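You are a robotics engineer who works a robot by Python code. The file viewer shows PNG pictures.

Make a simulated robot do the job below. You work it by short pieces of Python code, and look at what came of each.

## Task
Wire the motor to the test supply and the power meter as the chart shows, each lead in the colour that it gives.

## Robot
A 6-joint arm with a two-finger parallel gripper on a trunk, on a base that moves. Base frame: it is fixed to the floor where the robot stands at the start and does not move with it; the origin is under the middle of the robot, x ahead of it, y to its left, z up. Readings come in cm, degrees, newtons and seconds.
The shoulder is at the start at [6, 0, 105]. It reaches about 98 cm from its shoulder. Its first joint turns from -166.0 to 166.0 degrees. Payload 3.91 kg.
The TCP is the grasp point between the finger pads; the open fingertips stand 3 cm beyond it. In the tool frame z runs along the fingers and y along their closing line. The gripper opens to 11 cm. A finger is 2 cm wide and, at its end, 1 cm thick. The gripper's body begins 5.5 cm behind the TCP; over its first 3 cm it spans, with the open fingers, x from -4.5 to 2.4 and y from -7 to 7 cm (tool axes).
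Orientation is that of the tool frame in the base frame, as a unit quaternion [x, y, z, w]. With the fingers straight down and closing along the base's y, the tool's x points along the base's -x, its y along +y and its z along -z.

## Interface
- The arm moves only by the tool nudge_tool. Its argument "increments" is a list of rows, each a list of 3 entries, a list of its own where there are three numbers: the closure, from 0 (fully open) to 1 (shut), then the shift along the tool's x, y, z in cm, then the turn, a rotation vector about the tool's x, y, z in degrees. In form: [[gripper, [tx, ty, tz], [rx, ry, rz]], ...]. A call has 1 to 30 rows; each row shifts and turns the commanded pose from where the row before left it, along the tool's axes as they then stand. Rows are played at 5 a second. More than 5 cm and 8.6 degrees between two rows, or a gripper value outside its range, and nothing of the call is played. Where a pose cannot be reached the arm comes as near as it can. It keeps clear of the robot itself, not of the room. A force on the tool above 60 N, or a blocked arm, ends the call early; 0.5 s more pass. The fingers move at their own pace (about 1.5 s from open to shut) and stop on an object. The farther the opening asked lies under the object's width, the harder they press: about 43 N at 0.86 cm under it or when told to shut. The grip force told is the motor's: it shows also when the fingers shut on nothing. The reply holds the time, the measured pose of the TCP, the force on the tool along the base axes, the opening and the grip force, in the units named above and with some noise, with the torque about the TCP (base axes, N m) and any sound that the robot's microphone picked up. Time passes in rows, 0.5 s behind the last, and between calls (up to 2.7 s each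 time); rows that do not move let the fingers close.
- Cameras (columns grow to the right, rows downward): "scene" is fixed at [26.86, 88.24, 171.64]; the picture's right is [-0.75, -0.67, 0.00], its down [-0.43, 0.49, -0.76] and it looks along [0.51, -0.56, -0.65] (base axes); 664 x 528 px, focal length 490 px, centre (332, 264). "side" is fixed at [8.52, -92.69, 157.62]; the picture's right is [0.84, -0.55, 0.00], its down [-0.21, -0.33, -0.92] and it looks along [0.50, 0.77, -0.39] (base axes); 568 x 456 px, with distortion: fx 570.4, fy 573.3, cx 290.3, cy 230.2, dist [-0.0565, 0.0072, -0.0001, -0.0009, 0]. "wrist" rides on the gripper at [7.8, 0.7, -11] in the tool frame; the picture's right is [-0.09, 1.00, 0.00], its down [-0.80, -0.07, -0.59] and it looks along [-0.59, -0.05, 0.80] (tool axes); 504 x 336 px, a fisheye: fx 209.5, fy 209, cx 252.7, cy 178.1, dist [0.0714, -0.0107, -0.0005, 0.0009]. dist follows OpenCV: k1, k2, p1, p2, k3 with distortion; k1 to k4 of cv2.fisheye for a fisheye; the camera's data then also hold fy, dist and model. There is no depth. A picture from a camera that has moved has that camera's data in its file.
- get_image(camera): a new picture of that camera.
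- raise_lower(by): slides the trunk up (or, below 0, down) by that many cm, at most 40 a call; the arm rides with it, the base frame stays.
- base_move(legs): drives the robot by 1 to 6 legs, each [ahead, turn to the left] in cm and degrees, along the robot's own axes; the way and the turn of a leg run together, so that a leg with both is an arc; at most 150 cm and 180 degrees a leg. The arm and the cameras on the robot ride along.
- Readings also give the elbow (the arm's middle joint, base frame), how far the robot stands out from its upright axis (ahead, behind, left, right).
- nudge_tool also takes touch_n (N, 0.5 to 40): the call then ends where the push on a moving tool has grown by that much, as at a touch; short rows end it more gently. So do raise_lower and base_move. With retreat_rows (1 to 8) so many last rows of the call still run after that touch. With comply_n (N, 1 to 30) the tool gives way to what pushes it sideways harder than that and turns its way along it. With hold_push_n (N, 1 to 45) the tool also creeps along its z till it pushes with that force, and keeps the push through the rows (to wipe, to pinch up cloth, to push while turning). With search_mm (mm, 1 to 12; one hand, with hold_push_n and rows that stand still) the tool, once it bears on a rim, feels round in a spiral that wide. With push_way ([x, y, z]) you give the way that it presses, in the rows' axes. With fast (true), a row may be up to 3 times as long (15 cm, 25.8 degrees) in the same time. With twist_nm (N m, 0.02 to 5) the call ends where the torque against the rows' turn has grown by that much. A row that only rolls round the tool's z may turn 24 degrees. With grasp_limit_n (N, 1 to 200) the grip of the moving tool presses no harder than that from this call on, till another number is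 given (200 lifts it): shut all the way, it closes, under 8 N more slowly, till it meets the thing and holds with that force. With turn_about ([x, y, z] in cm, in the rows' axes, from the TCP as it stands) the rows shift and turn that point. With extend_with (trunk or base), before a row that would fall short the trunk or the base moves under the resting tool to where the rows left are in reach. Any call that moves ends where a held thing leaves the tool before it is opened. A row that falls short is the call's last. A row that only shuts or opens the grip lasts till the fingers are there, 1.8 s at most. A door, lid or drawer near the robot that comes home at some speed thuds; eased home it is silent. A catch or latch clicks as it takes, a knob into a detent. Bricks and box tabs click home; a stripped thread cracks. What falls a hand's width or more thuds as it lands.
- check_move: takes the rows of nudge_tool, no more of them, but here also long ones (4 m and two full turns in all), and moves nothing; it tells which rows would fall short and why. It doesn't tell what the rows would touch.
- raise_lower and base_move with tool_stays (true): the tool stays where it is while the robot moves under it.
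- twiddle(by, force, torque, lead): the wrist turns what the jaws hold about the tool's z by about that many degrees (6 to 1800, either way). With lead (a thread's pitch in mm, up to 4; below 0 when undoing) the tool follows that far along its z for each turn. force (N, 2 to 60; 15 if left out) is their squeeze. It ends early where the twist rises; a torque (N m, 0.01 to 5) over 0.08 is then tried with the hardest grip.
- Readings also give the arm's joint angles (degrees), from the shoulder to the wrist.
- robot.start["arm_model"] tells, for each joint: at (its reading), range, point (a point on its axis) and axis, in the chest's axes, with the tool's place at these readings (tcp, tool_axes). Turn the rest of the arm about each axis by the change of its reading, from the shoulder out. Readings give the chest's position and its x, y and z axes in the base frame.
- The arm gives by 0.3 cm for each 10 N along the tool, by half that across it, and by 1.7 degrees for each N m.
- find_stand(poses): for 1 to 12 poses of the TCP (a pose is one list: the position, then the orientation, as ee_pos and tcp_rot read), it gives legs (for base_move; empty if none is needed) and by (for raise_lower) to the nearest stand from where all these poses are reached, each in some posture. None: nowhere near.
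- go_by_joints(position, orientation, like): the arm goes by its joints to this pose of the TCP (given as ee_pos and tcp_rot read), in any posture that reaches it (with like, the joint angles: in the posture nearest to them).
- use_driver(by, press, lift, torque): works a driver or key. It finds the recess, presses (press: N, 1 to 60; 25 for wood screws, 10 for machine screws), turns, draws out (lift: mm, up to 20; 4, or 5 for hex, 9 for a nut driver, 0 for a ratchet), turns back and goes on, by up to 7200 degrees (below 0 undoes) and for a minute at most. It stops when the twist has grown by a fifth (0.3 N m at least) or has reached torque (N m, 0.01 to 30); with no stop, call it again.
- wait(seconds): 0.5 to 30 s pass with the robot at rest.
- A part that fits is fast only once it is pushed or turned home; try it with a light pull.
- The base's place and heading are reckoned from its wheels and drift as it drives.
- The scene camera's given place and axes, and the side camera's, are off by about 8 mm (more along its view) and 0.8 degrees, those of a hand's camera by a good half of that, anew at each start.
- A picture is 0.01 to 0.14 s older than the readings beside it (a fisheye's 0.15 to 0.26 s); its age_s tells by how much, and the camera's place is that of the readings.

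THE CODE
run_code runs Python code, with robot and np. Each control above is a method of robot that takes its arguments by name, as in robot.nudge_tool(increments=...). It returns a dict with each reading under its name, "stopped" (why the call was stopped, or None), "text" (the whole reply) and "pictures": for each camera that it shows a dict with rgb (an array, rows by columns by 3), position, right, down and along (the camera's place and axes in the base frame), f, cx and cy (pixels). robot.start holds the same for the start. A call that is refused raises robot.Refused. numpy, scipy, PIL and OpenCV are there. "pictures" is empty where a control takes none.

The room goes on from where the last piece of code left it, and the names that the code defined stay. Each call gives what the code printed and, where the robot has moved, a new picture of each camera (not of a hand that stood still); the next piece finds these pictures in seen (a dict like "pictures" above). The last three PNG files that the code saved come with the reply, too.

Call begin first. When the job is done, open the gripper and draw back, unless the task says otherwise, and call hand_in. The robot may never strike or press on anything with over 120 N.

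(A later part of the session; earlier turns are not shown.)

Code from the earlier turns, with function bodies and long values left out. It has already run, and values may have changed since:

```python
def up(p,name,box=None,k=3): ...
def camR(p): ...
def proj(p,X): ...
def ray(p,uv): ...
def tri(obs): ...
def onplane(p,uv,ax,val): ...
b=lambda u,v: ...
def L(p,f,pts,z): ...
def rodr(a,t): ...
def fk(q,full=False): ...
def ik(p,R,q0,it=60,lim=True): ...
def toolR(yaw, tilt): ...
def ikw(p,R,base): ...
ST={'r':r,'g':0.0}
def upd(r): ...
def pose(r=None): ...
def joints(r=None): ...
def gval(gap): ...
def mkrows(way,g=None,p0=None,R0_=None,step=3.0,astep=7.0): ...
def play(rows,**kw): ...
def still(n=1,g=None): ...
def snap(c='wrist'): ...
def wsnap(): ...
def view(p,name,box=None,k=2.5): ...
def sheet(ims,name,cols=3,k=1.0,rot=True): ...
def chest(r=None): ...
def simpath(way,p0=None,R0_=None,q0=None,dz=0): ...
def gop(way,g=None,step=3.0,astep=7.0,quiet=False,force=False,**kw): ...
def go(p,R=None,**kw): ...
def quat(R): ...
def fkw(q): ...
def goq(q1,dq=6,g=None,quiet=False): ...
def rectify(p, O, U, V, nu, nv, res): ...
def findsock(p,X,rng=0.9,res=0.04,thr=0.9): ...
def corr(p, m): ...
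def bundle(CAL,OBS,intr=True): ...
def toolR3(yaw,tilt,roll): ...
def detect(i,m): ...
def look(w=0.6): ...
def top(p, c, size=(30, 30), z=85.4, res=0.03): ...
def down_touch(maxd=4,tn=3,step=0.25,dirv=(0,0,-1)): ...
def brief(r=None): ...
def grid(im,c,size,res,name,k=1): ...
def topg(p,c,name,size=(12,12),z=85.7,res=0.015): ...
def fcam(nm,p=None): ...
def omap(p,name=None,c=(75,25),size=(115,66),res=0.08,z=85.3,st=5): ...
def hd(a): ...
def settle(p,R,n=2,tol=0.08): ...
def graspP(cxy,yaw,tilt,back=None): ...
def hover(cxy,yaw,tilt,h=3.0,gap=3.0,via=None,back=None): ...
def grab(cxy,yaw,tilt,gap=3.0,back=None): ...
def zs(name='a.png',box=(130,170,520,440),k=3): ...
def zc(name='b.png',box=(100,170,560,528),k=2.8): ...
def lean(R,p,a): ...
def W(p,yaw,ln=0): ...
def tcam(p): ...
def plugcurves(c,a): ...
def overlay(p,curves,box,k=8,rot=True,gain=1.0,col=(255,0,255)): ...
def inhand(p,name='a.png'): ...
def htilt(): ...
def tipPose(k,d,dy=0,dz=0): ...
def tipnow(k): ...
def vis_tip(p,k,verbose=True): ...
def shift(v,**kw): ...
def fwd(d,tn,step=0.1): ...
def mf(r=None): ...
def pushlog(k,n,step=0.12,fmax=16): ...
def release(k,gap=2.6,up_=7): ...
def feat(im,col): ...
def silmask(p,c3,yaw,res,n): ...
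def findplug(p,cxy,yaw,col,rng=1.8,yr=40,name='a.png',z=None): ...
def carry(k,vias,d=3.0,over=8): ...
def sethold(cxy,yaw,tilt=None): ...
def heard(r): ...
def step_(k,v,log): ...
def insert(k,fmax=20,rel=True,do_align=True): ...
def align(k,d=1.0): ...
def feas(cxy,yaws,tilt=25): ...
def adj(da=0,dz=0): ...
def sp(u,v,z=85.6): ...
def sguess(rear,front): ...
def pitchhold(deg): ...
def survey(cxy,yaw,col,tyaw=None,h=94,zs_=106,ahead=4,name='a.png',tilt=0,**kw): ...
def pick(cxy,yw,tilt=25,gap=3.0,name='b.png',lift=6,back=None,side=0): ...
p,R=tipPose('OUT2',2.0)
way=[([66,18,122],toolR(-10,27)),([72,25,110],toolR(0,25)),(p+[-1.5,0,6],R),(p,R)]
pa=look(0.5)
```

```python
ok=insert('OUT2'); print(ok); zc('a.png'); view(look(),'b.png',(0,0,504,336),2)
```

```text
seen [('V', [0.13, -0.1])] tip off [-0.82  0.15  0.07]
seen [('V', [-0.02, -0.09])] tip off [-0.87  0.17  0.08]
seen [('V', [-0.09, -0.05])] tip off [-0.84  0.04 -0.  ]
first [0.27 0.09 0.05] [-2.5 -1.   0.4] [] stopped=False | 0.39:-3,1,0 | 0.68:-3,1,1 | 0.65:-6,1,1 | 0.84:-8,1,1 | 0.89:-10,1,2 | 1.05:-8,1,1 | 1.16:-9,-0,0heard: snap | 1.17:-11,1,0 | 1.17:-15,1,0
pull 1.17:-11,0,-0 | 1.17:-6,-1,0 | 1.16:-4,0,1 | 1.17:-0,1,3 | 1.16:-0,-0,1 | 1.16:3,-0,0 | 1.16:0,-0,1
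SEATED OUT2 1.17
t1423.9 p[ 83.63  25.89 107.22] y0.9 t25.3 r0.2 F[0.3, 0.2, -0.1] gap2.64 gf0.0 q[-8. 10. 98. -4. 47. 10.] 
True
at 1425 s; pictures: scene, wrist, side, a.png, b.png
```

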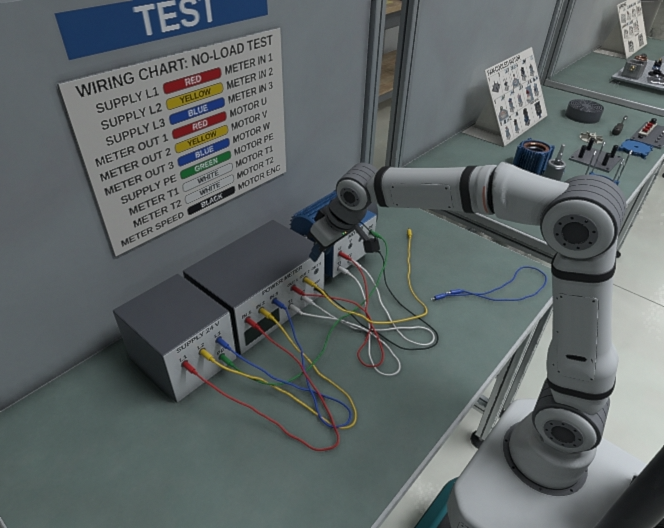

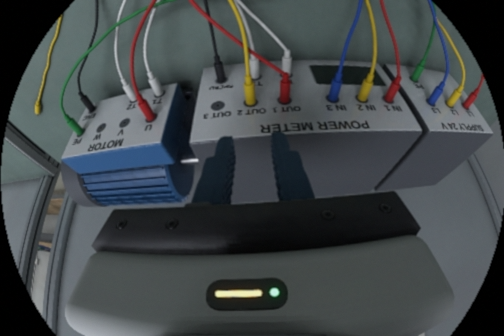

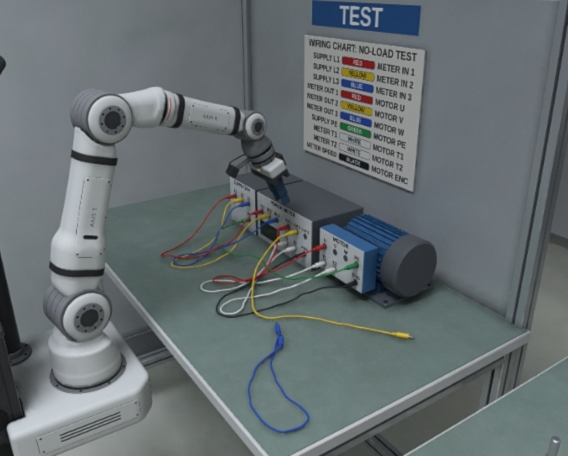

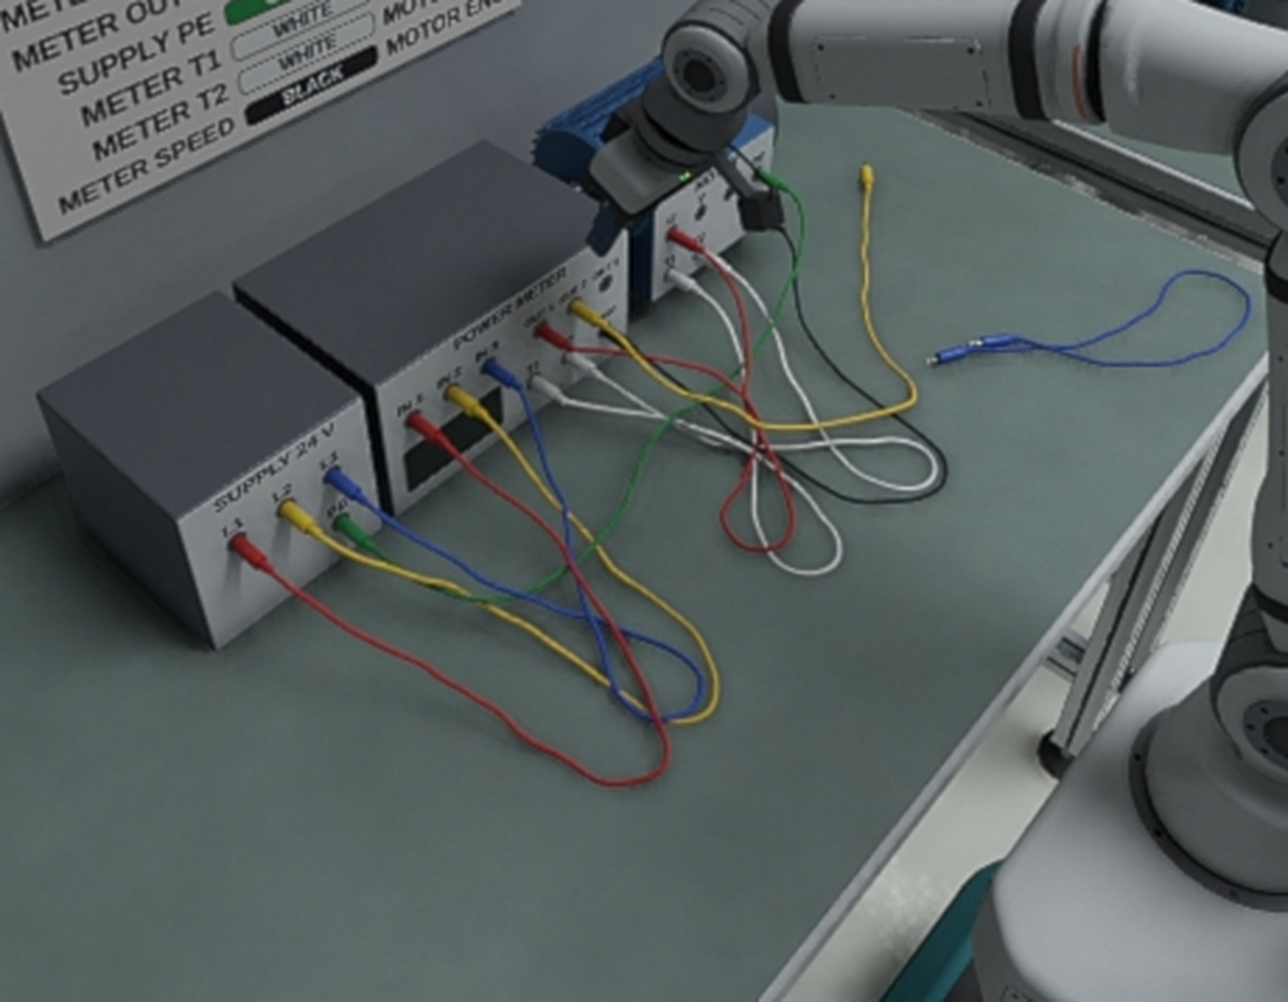

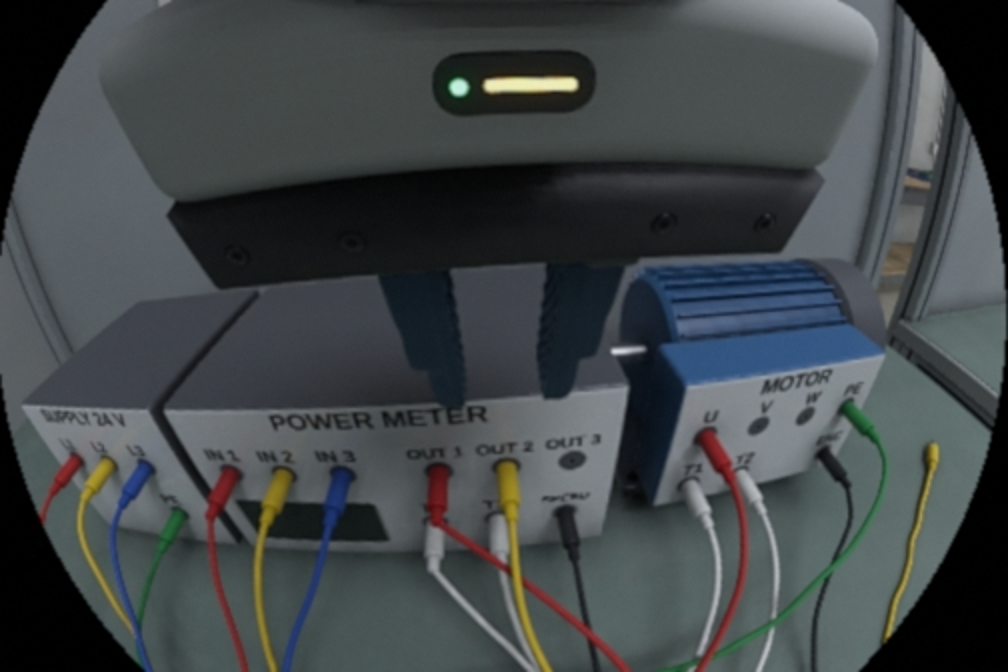

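```python
cg,yg=sguess((867,190),(866,166)); print(cg,yg)
gop([([76,22,112],toolR(0,22)),([74,0,113],toolR(-25,10)),([77,-14,106],toolR(-45,5)),([82,-20,98],toolR(-50,4))],g=gval(6),quiet=True)
c,y=survey((cg[0]-0.3,cg[1]),-50,'y',h=94,zs_=96,rng=2.5,yr=30,tilt=4)
feas(c,[y])
```

```text
[ 88.18 -17.74] -53.77812268838708
t1431.7 p[ 90.51 -20.71  93.89] y-50.0 t3.9 r-0.5 F[0.4, 0.1, 0.2] gap6.05 gf0.0 q[32. 55. 40. -2. 81. 18.] ['mean force: [0.04, -0.01, -0.07]']
plug [ 88.36 -17.78] yaw -51.0 score 60.2
-51.0 [ 28.  38.  85. -17.  35.  35.] 0.0
at 1432 s; pictures: scene, wrist, side, a.png
```

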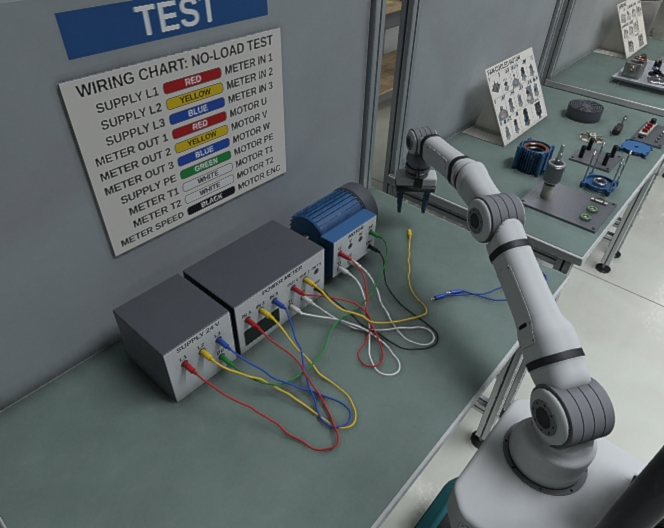

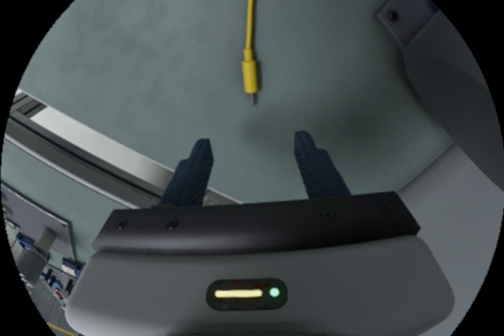

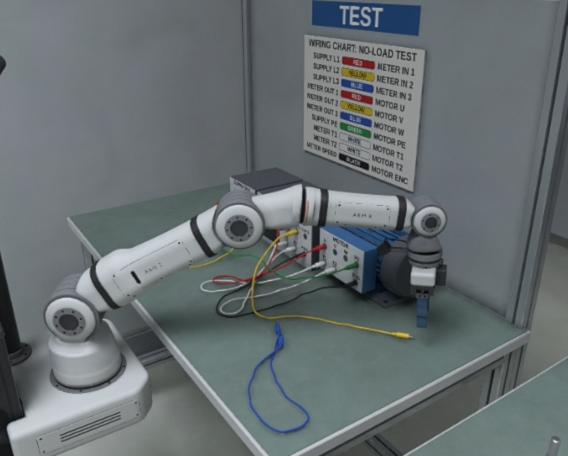

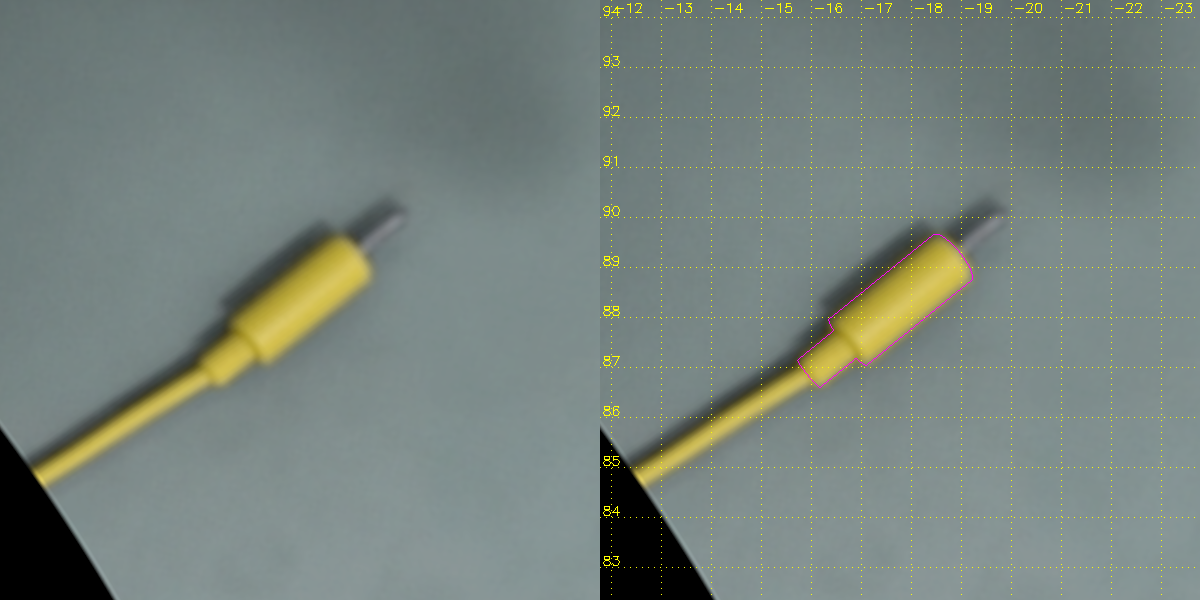

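```python
pick(c,y,25,2.8)
```

```text
t1437.2 p[ 87.49 -16.69  88.11] y-50.7 t25.0 r-0.1 F[-0.6, -0.6, 1.3] gap2.84 gf0.0 q[ 28.  38.  85. -17.  35.  35.] ["stopped in row 7: the force on the tool changed by as much as was asked; the commanded pose now lies on the row's line, as far along as the tool got"]
above table -0.01
t1438.4 p[ 87.5  -16.68  88.11] y-50.7 t25.1 r-0.0 F[1.6, 0.3, 1.2] gap1.04 gf43.1 q[ 28.  38.  85. -17.  35.  35.] ['mean force: [0.24, 0.13, 0.77]']
held centre [-0.19  0.    2.87] along 1.4 tilt 25.1
t1440.7 p[ 87.57 -16.61  94.16] y-50.7 t25.0 r-0.1 F[0.0, 0.3, 0.1] gap1.04 gf42.9 q[ 28.  35.  81. -14.  42.  32.] ['mean force: [-0.11, 0.34, -0.08]']
at 1441 s; pictures: scene, wrist, side, b.png
```

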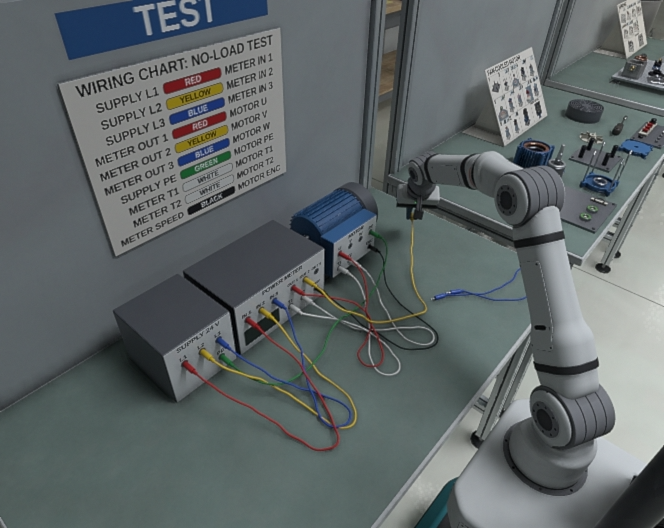

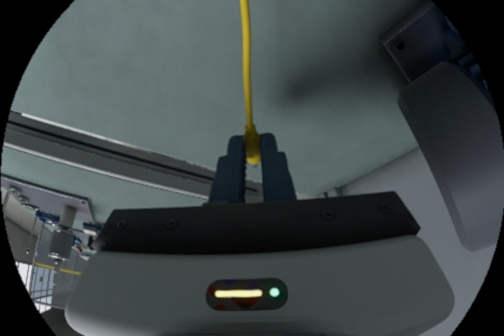

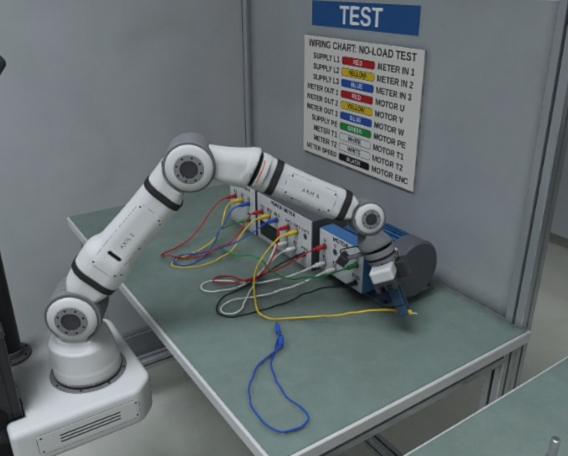

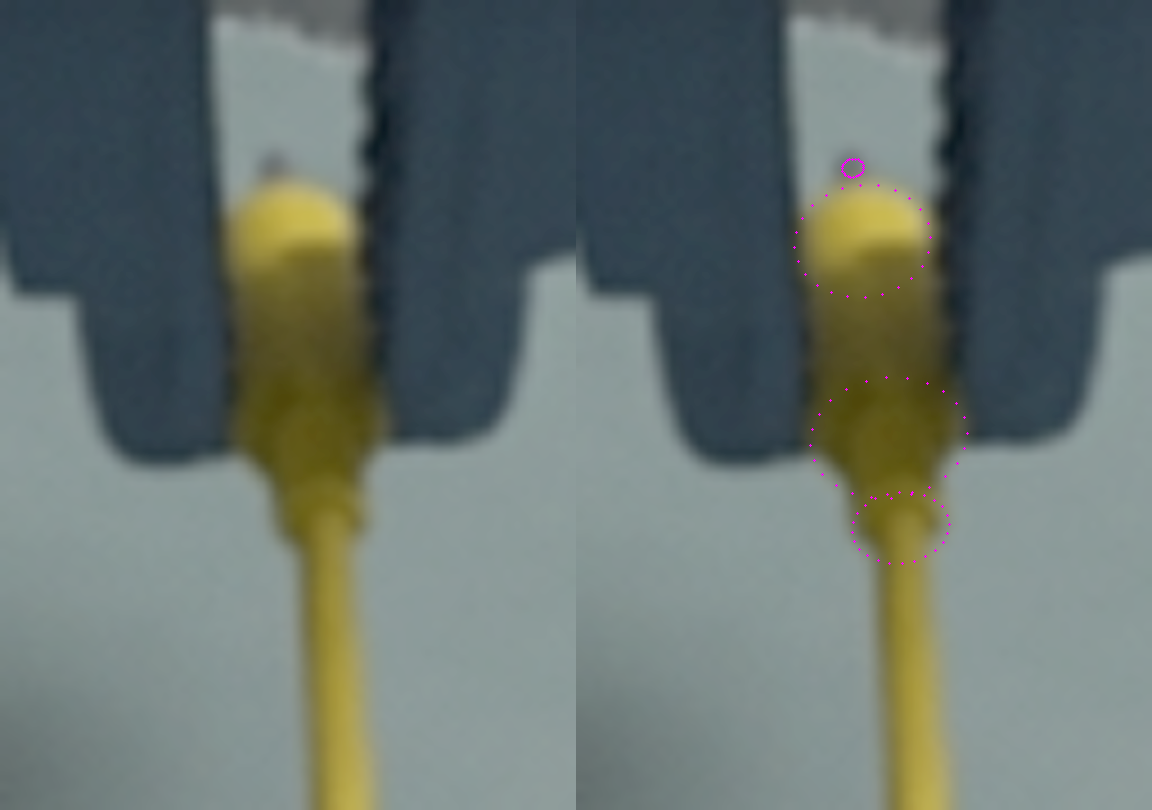

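```python
adj(0.06,0.0)
p,R=tipPose('V',2.0)
way=[([82,-14,106],toolR(-45,25)),([76,-5,120],toolR(-30,27)),([70,12,124],toolR(-5,27)),([71,13,112],toolR(0,25)),(p+[-2,0,6],R),(p,R)]
print(simpath(way)); gop(way,step=1.0,astep=3,touch_n=5); play(still(2))
pa=look(0.5); print(vis_tip(pa,'V')); view(pa,'b.png',(130,60,380,260),4); zs('a.png',(190,190,490,440),4)
```

```text
{'ok': True, 'err': np.float64(0.0), 'margin': np.float64(35.9), 'q6min': np.float64(34.2), 'qend': array([ 12.,  15., 107.,   9.,  34., -19.])}
t1474.8 p[83.35  8.88 97.72] y0.5 t25.0 r0.3 F[0.5, 0.0, -0.2] gap1.04 gf42.5 q[ 12.  15. 107.  10.  34. -19.] 
seen [('OUT3', [-0.07, 0.14])] tip off [-2.16 -0.11  0.07]
[-2.16 -0.11  0.07]
at 1476 s; pictures: scene, wrist, side, b.png, a.png
```

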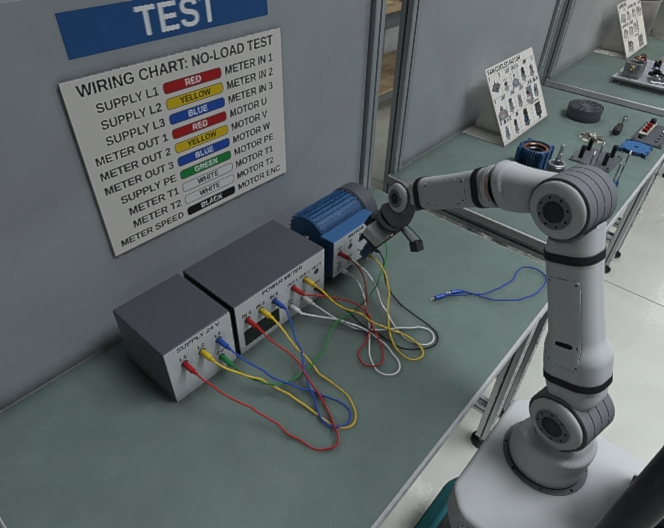

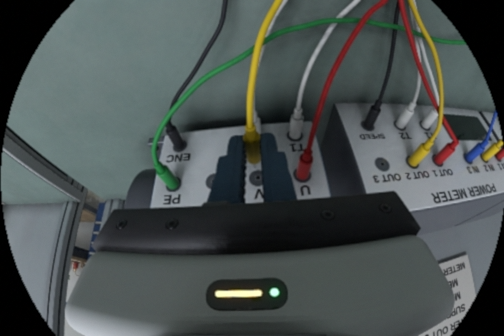

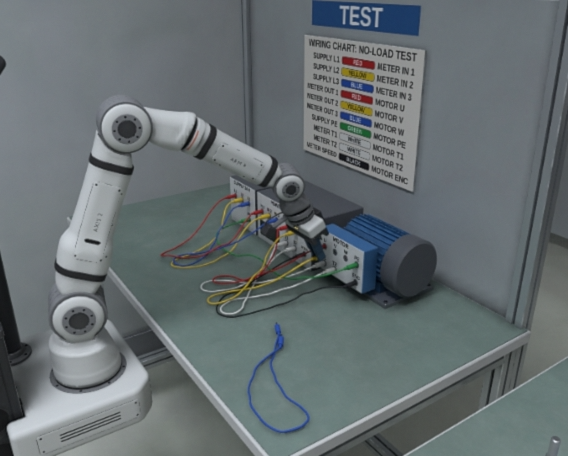

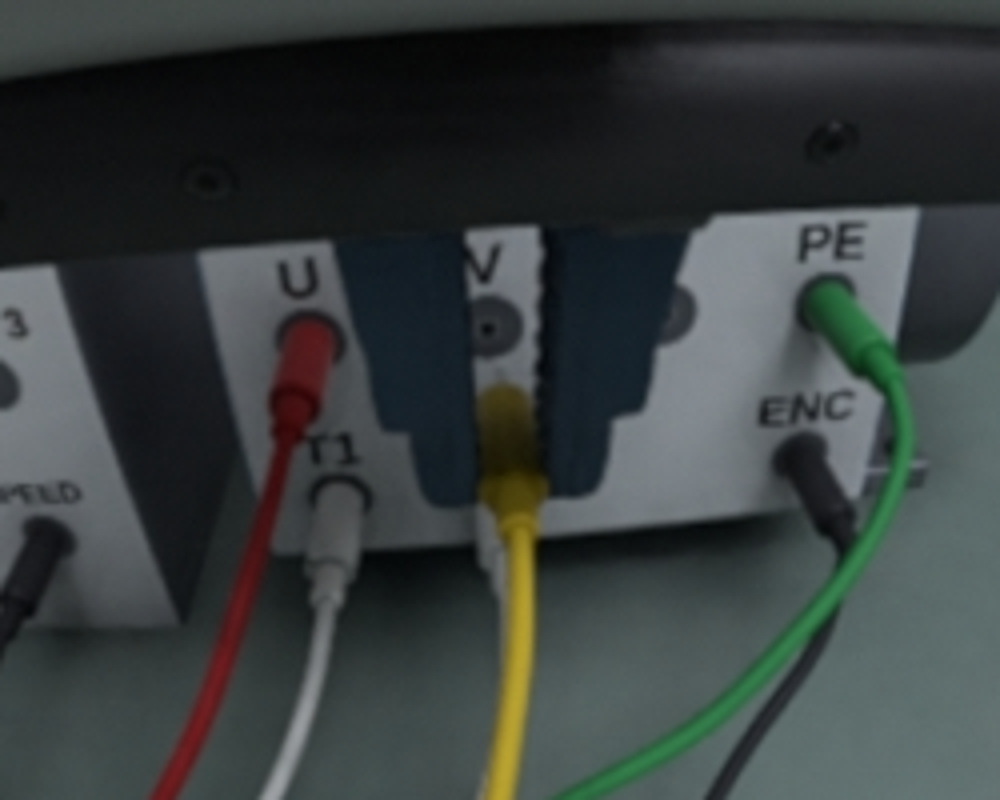

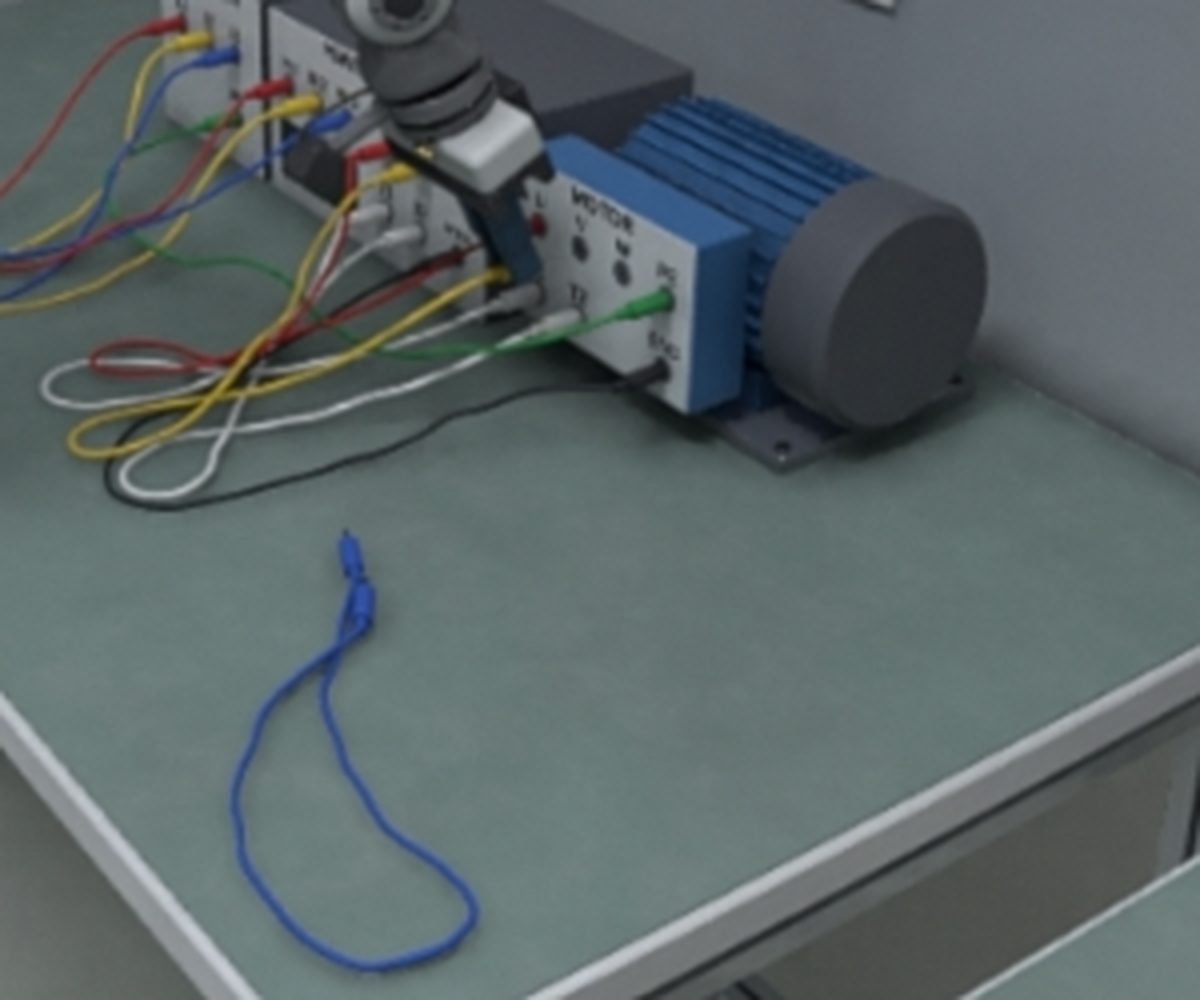

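```python
ok=insert('V'); print(ok)
if ok:
    view(look(),'c.png',(0,0,504,336),2)
    gop([([74,6,110],toolR(20,10)),([68,2,104],toolR(60,0))],g=gval(6),quiet=True)
    c,y=survey((66.6,0),65,'b',h=94,zs_=100,rng=1.5,yr=25,ahead=2)
    omap(ST['pic'],'b.png',(63,-5),(24,20),0.025)
```

```text
seen [('OUT3', [0.05, -0.1])] tip off [-0.99 -0.01  0.02]
first [ 0.39  0.06 -0.04] [-3.3 -1.  -2.4] [] stopped=False | 0.57:-2,-2,-1 | 0.64:-3,-2,-1 | 0.67:-3,-1,0 | 0.79:-6,-0,-2 | 0.88:-8,-1,-0 | 0.96:-11,-1,-1 | 1.13:-8,-1,-0heard: snap | 1.26:-9,-1,0 | 1.25:-13,-1,1
pull 1.25:-6,-1,-0 | 1.25:-6,-2,0 | 1.25:-3,-2,-0 | 1.25:-1,-0,-0 | 1.25:-0,0,0 | 1.25:3,-1,-0 | 1.25:2,1,1
SEATED V 1.25
t1498.6 p[ 83.81   8.91 107.53] y1.0 t25.2 r-0.1 F[0.5, 0.0, -0.8] gap2.65 gf0.1 q[ 12.  11.  96.   7.  49. -16.] 
True
t1504.0 p[67.52  2.16 94.24] y64.7 t0.2 r0.3 F[0.1, 0.5, 0.0] gap6.03 gf0.1 q[ 23.  10. 117.   0.  54. -88.] ['mean force: [-0.21, 0.27, 0.07]']
plug [66.56  0.  ] yaw 65.0 score 40.4
at 1504 s; pictures: scene, wrist, side, c.png, a.png, b.png
```

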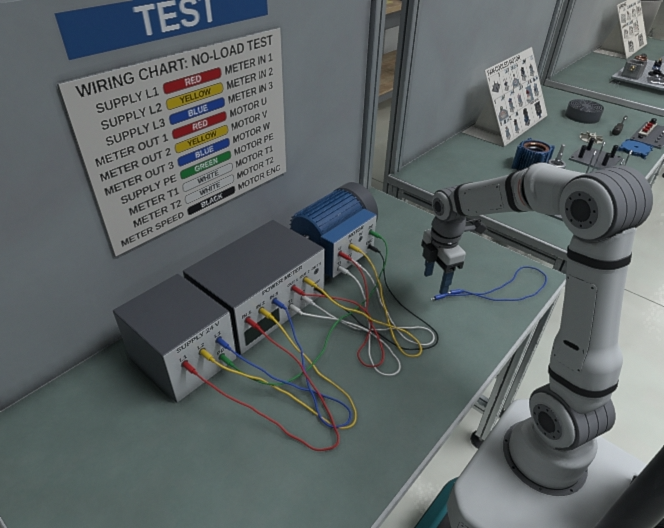

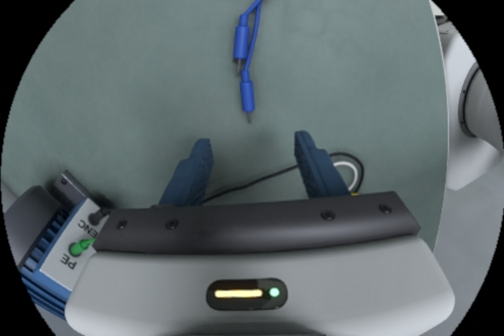

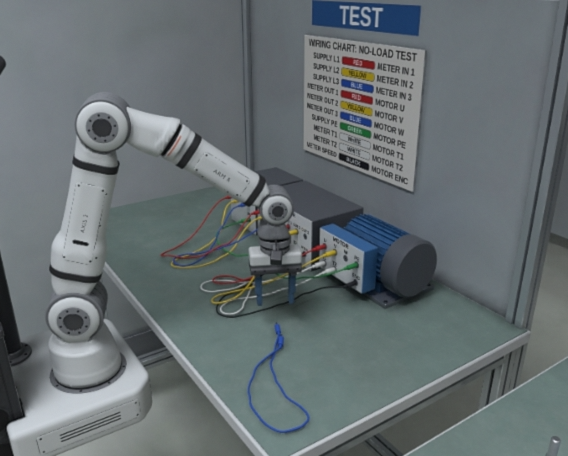

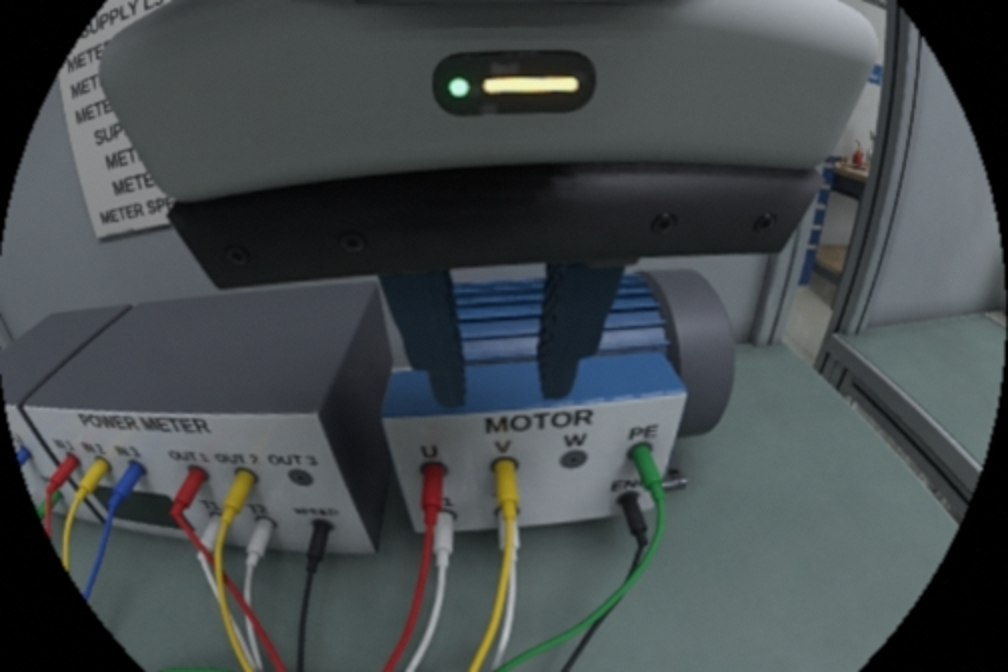

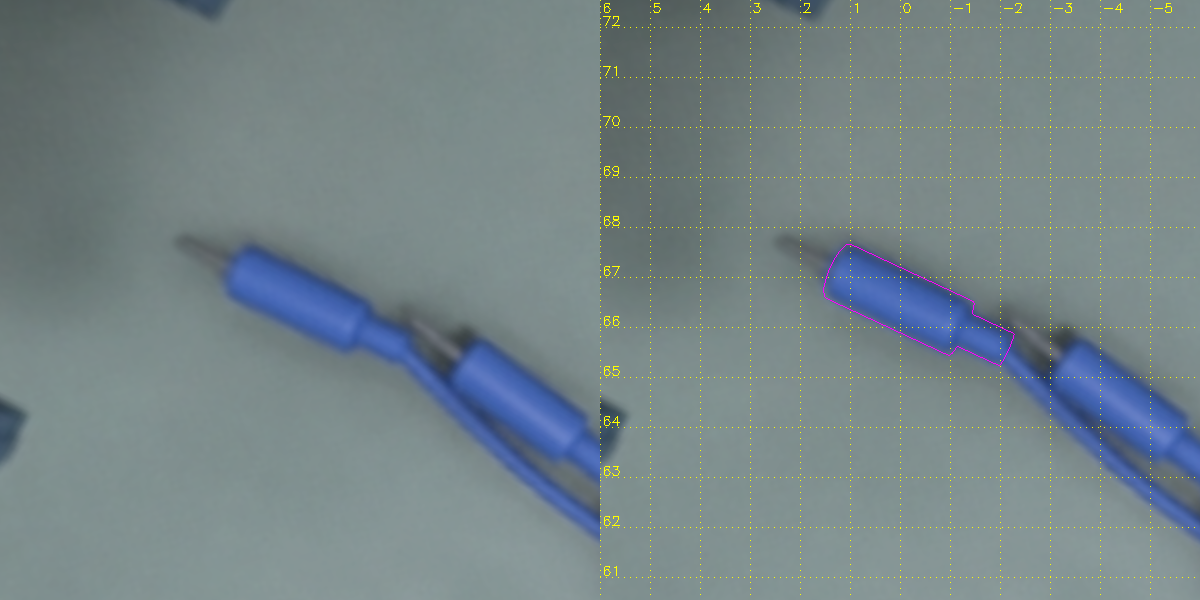

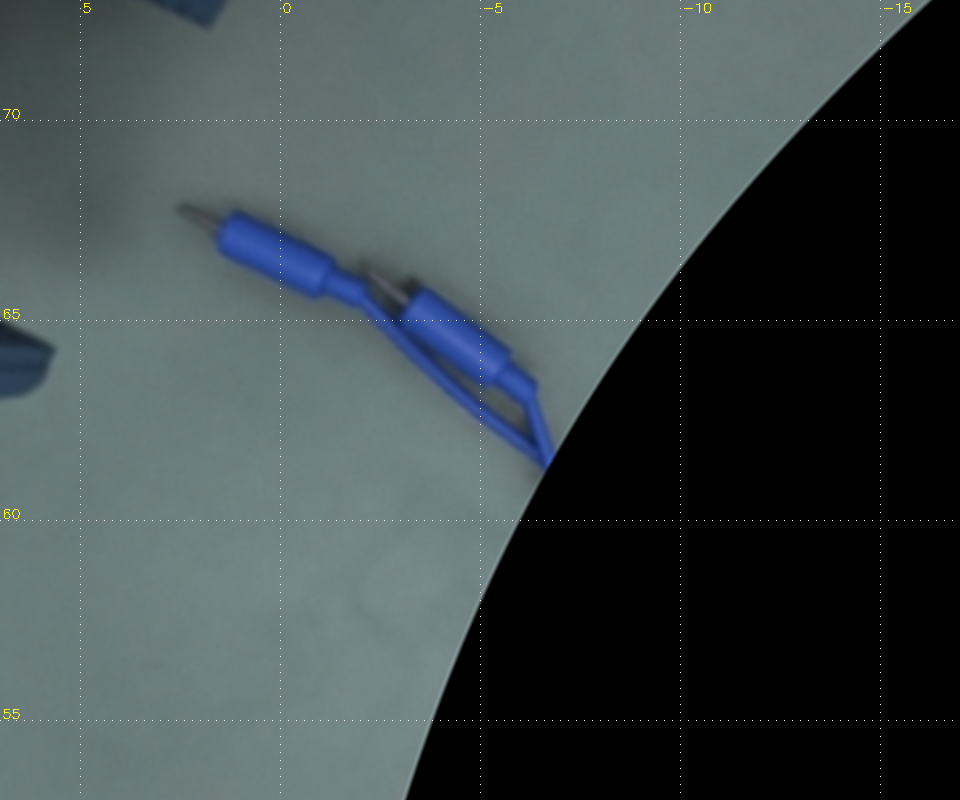

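```python
gop([([63.5,-4.5,94],toolR(65,0))],quiet=True)
pa=look(0.8); topg(pa,(61,-7),'a.png',(12,12),85.4,0.015)
feas(c,[y])
p,R=graspP(c,y,25); print(simpath([(p+[0,0,5],R),(p,R),(p+[0,0,6],R),([68,-4,112],toolR(30,25)),([68,-8,130],toolR(-10,28))]))
```

```text
65.0 [  40.   18.  120.   31.   53. -125.] 0.0
{'ok': True, 'err': np.float64(0.0), 'margin': np.float64(27.3), 'q6min': np.float64(52.8), 'qend': array([ 40.,   1.,  74.,  13.,  81., -29.])}
at 1506 s; pictures: scene, wrist, side, a.png
```

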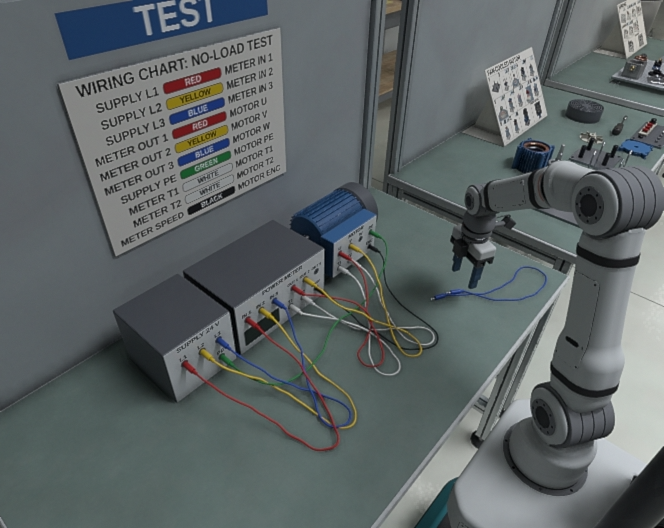

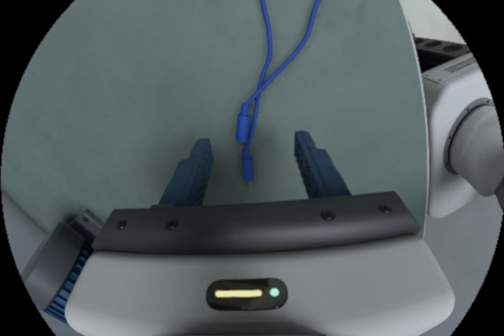

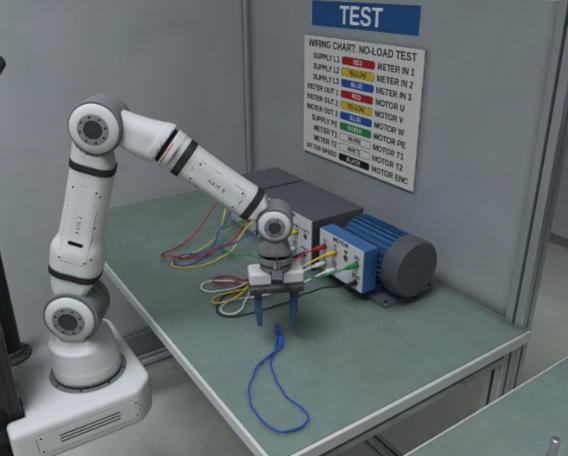

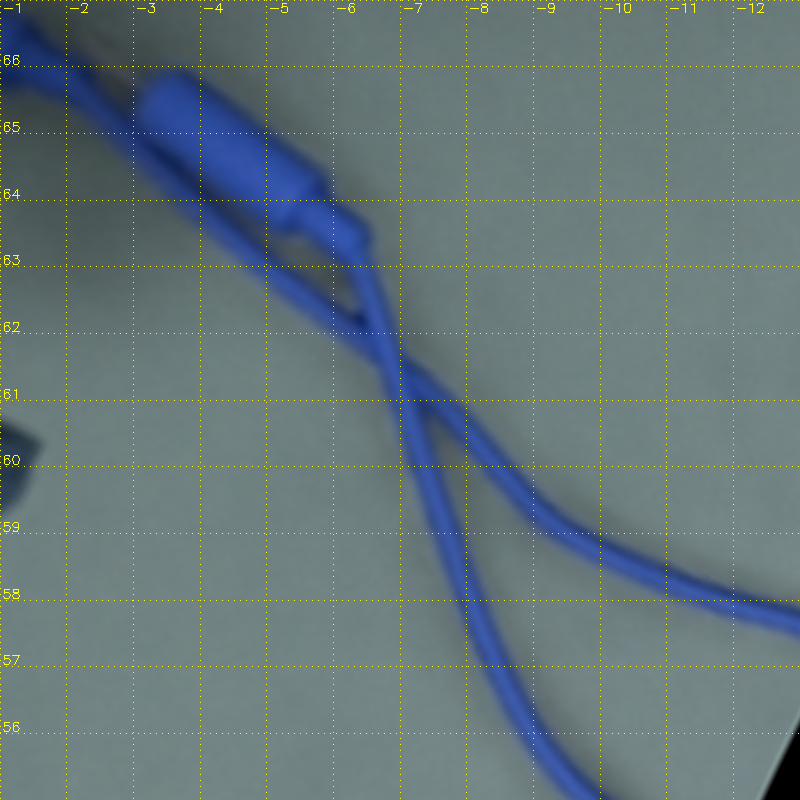

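```python
hover((55.4,-9.4),35,0,3,2.0,via=95)
pa=look(); topg(pa,(55.4,-9.4),'a.png',(12,12),85.2,0.02)
```

```text
t1509.5 p[55.41 -9.51 90.87] y35.0 t0.1 r-0.0 F[-1.2, 0.2, -0.2] gap2.04 gf0.0 q[ 47.   8. 125.   0.  47. -81.]
at 1510 s; pictures: scene, wrist, side, a.png
```

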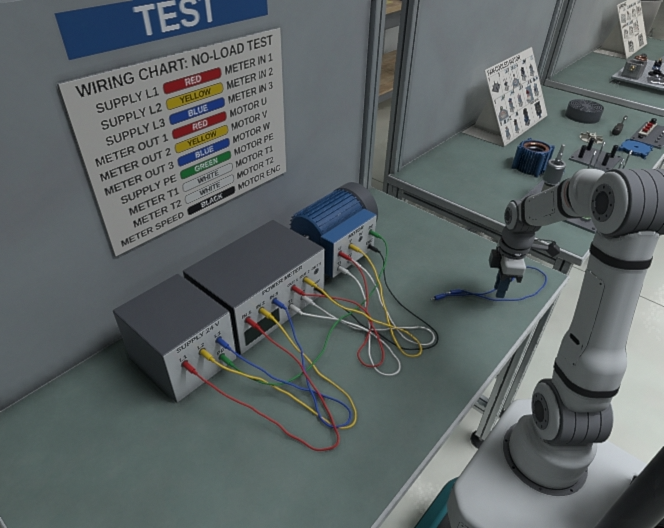

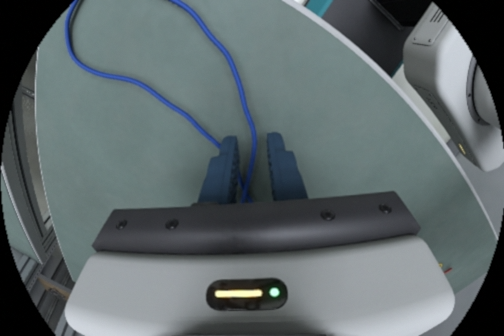

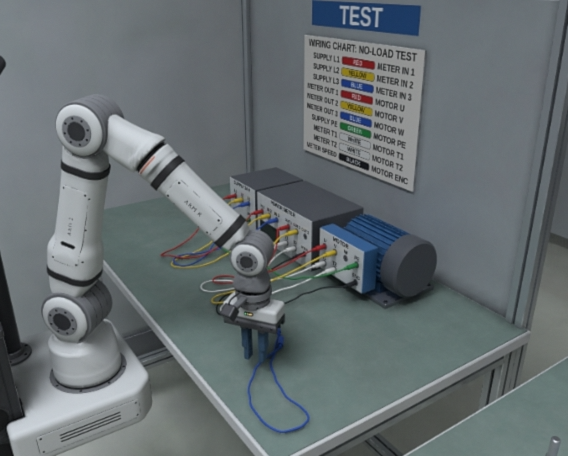

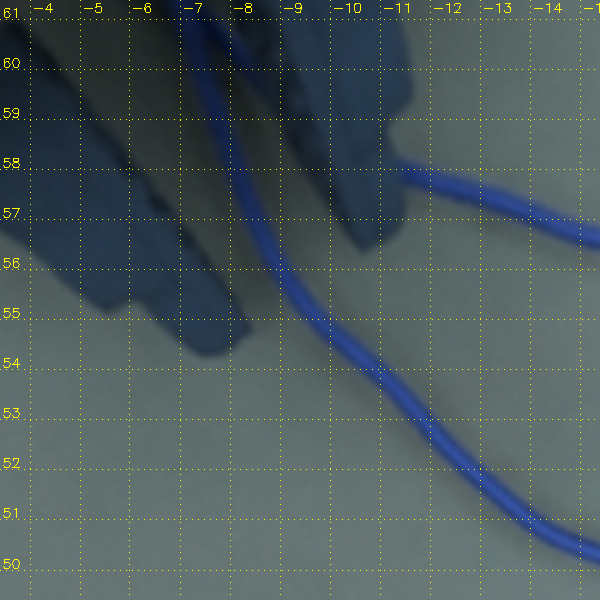

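```python
grab((55.4,-9.5),35,0,2.0)
p,R=pose()
gop([(p+[0,0,2.5],None),([60,-13,91],toolR(0,0)),([60,-15,89.3],toolR(0,0))],step=0.5,astep=3,touch_n=4)
zs('a.png',(190,240,440,440),4)
```

```text
t1514.2 p[55.34 -9.57 88.09] y35.1 t-0.5 r0.4 F[-0.8, -0.1, 1.1] gap2.04 gf0.0 q[ 46.  11. 127.  -1.  43. -80.] ["stopped in row 6: the force on the tool changed by as much as was asked; the commanded pose now lies on the row's line, as far along as the tool got"]
above table 0.09
t1515.3 p[55.35 -9.57 88.08] y35.1 t-0.5 r0.4 F[0.1, 0.7, -0.1] gap0.28 gf42.5 q[ 46.  11. 127.  -1.  43. -80.] ['mean force: [-0.1, -0.23, 0.53]']
t1520.3 p[ 59.93 -14.97  89.25] y-0.1 t0.6 r-0.1 F[0.3, 0.1, -0.2] gap0.28 gf42.8 q[ 47.  18. 114.   0.  48. -47.]
at 1520 s; pictures: scene, wrist, side, a.png
```

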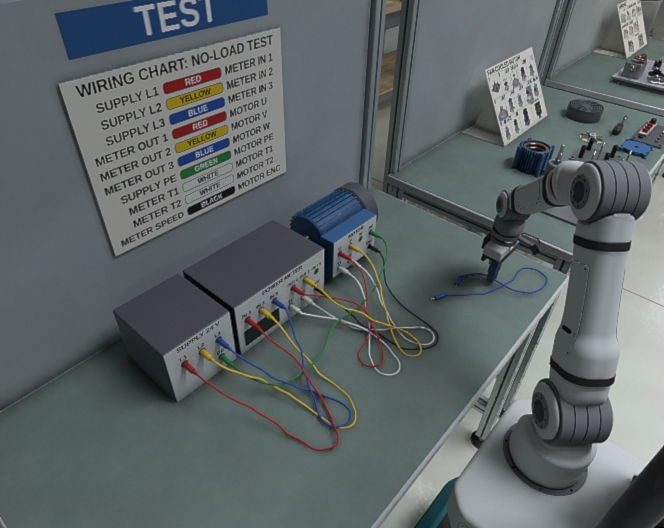

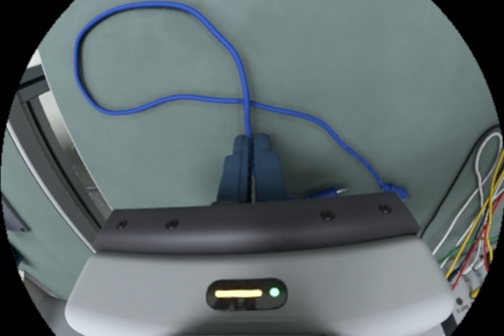

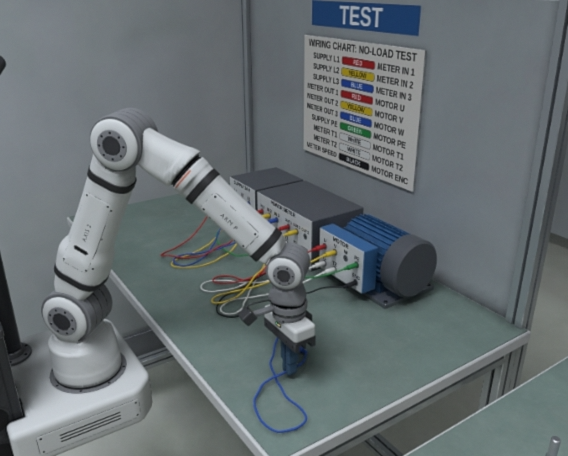

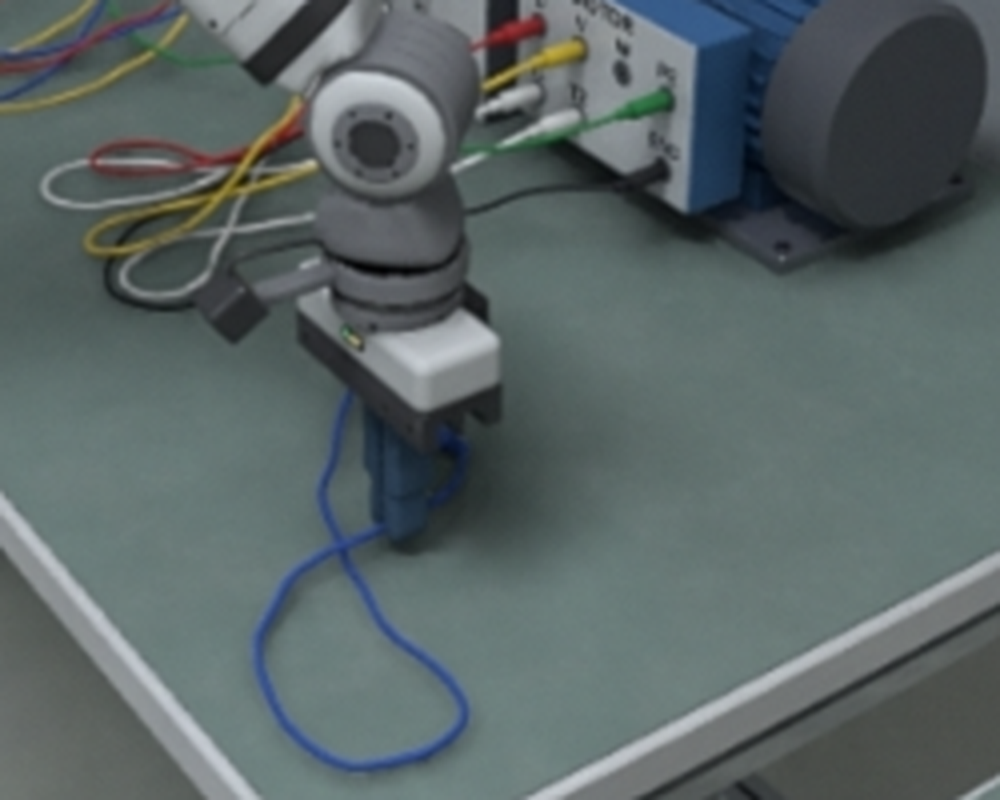

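```python
p,R=pose(); gop([(p+[0,0,-0.8],None)],step=0.4,touch_n=3,quiet=True)
play(still(3,gval(3))); p,R=pose(); gop([(p+[0,0,8],None)],step=1.5)
omap(fcam('scene'),'b.png',(64,-10),(44,44),0.06)
c,y=survey((66.5,-9.5),100,'b',tyaw=70,h=94,zs_=96,rng=3,yr=50,ahead=3)
```

```text
t1524.1 p[ 59.91 -15.08  96.58] y0.1 t0.2 r-0.2 F[0.6, -0.7, -0.1] gap2.97 gf0.0 q[ 47.  12. 108.   0.  59. -47.] 
t1528.4 p[67.55 -6.49 93.83] y69.6 t0.1 r-0.2 F[0.4, -0.9, -0.1] gap5.94 gf0.2 q[  33.   15.  110.    0.   55. -102.] ['mean force: [0.1, -0.01, -0.12]']
plug [67.06 -8.34] yaw 111.0 score 43.4
at 1528 s; pictures: scene, wrist, side, b.png, a.png
```

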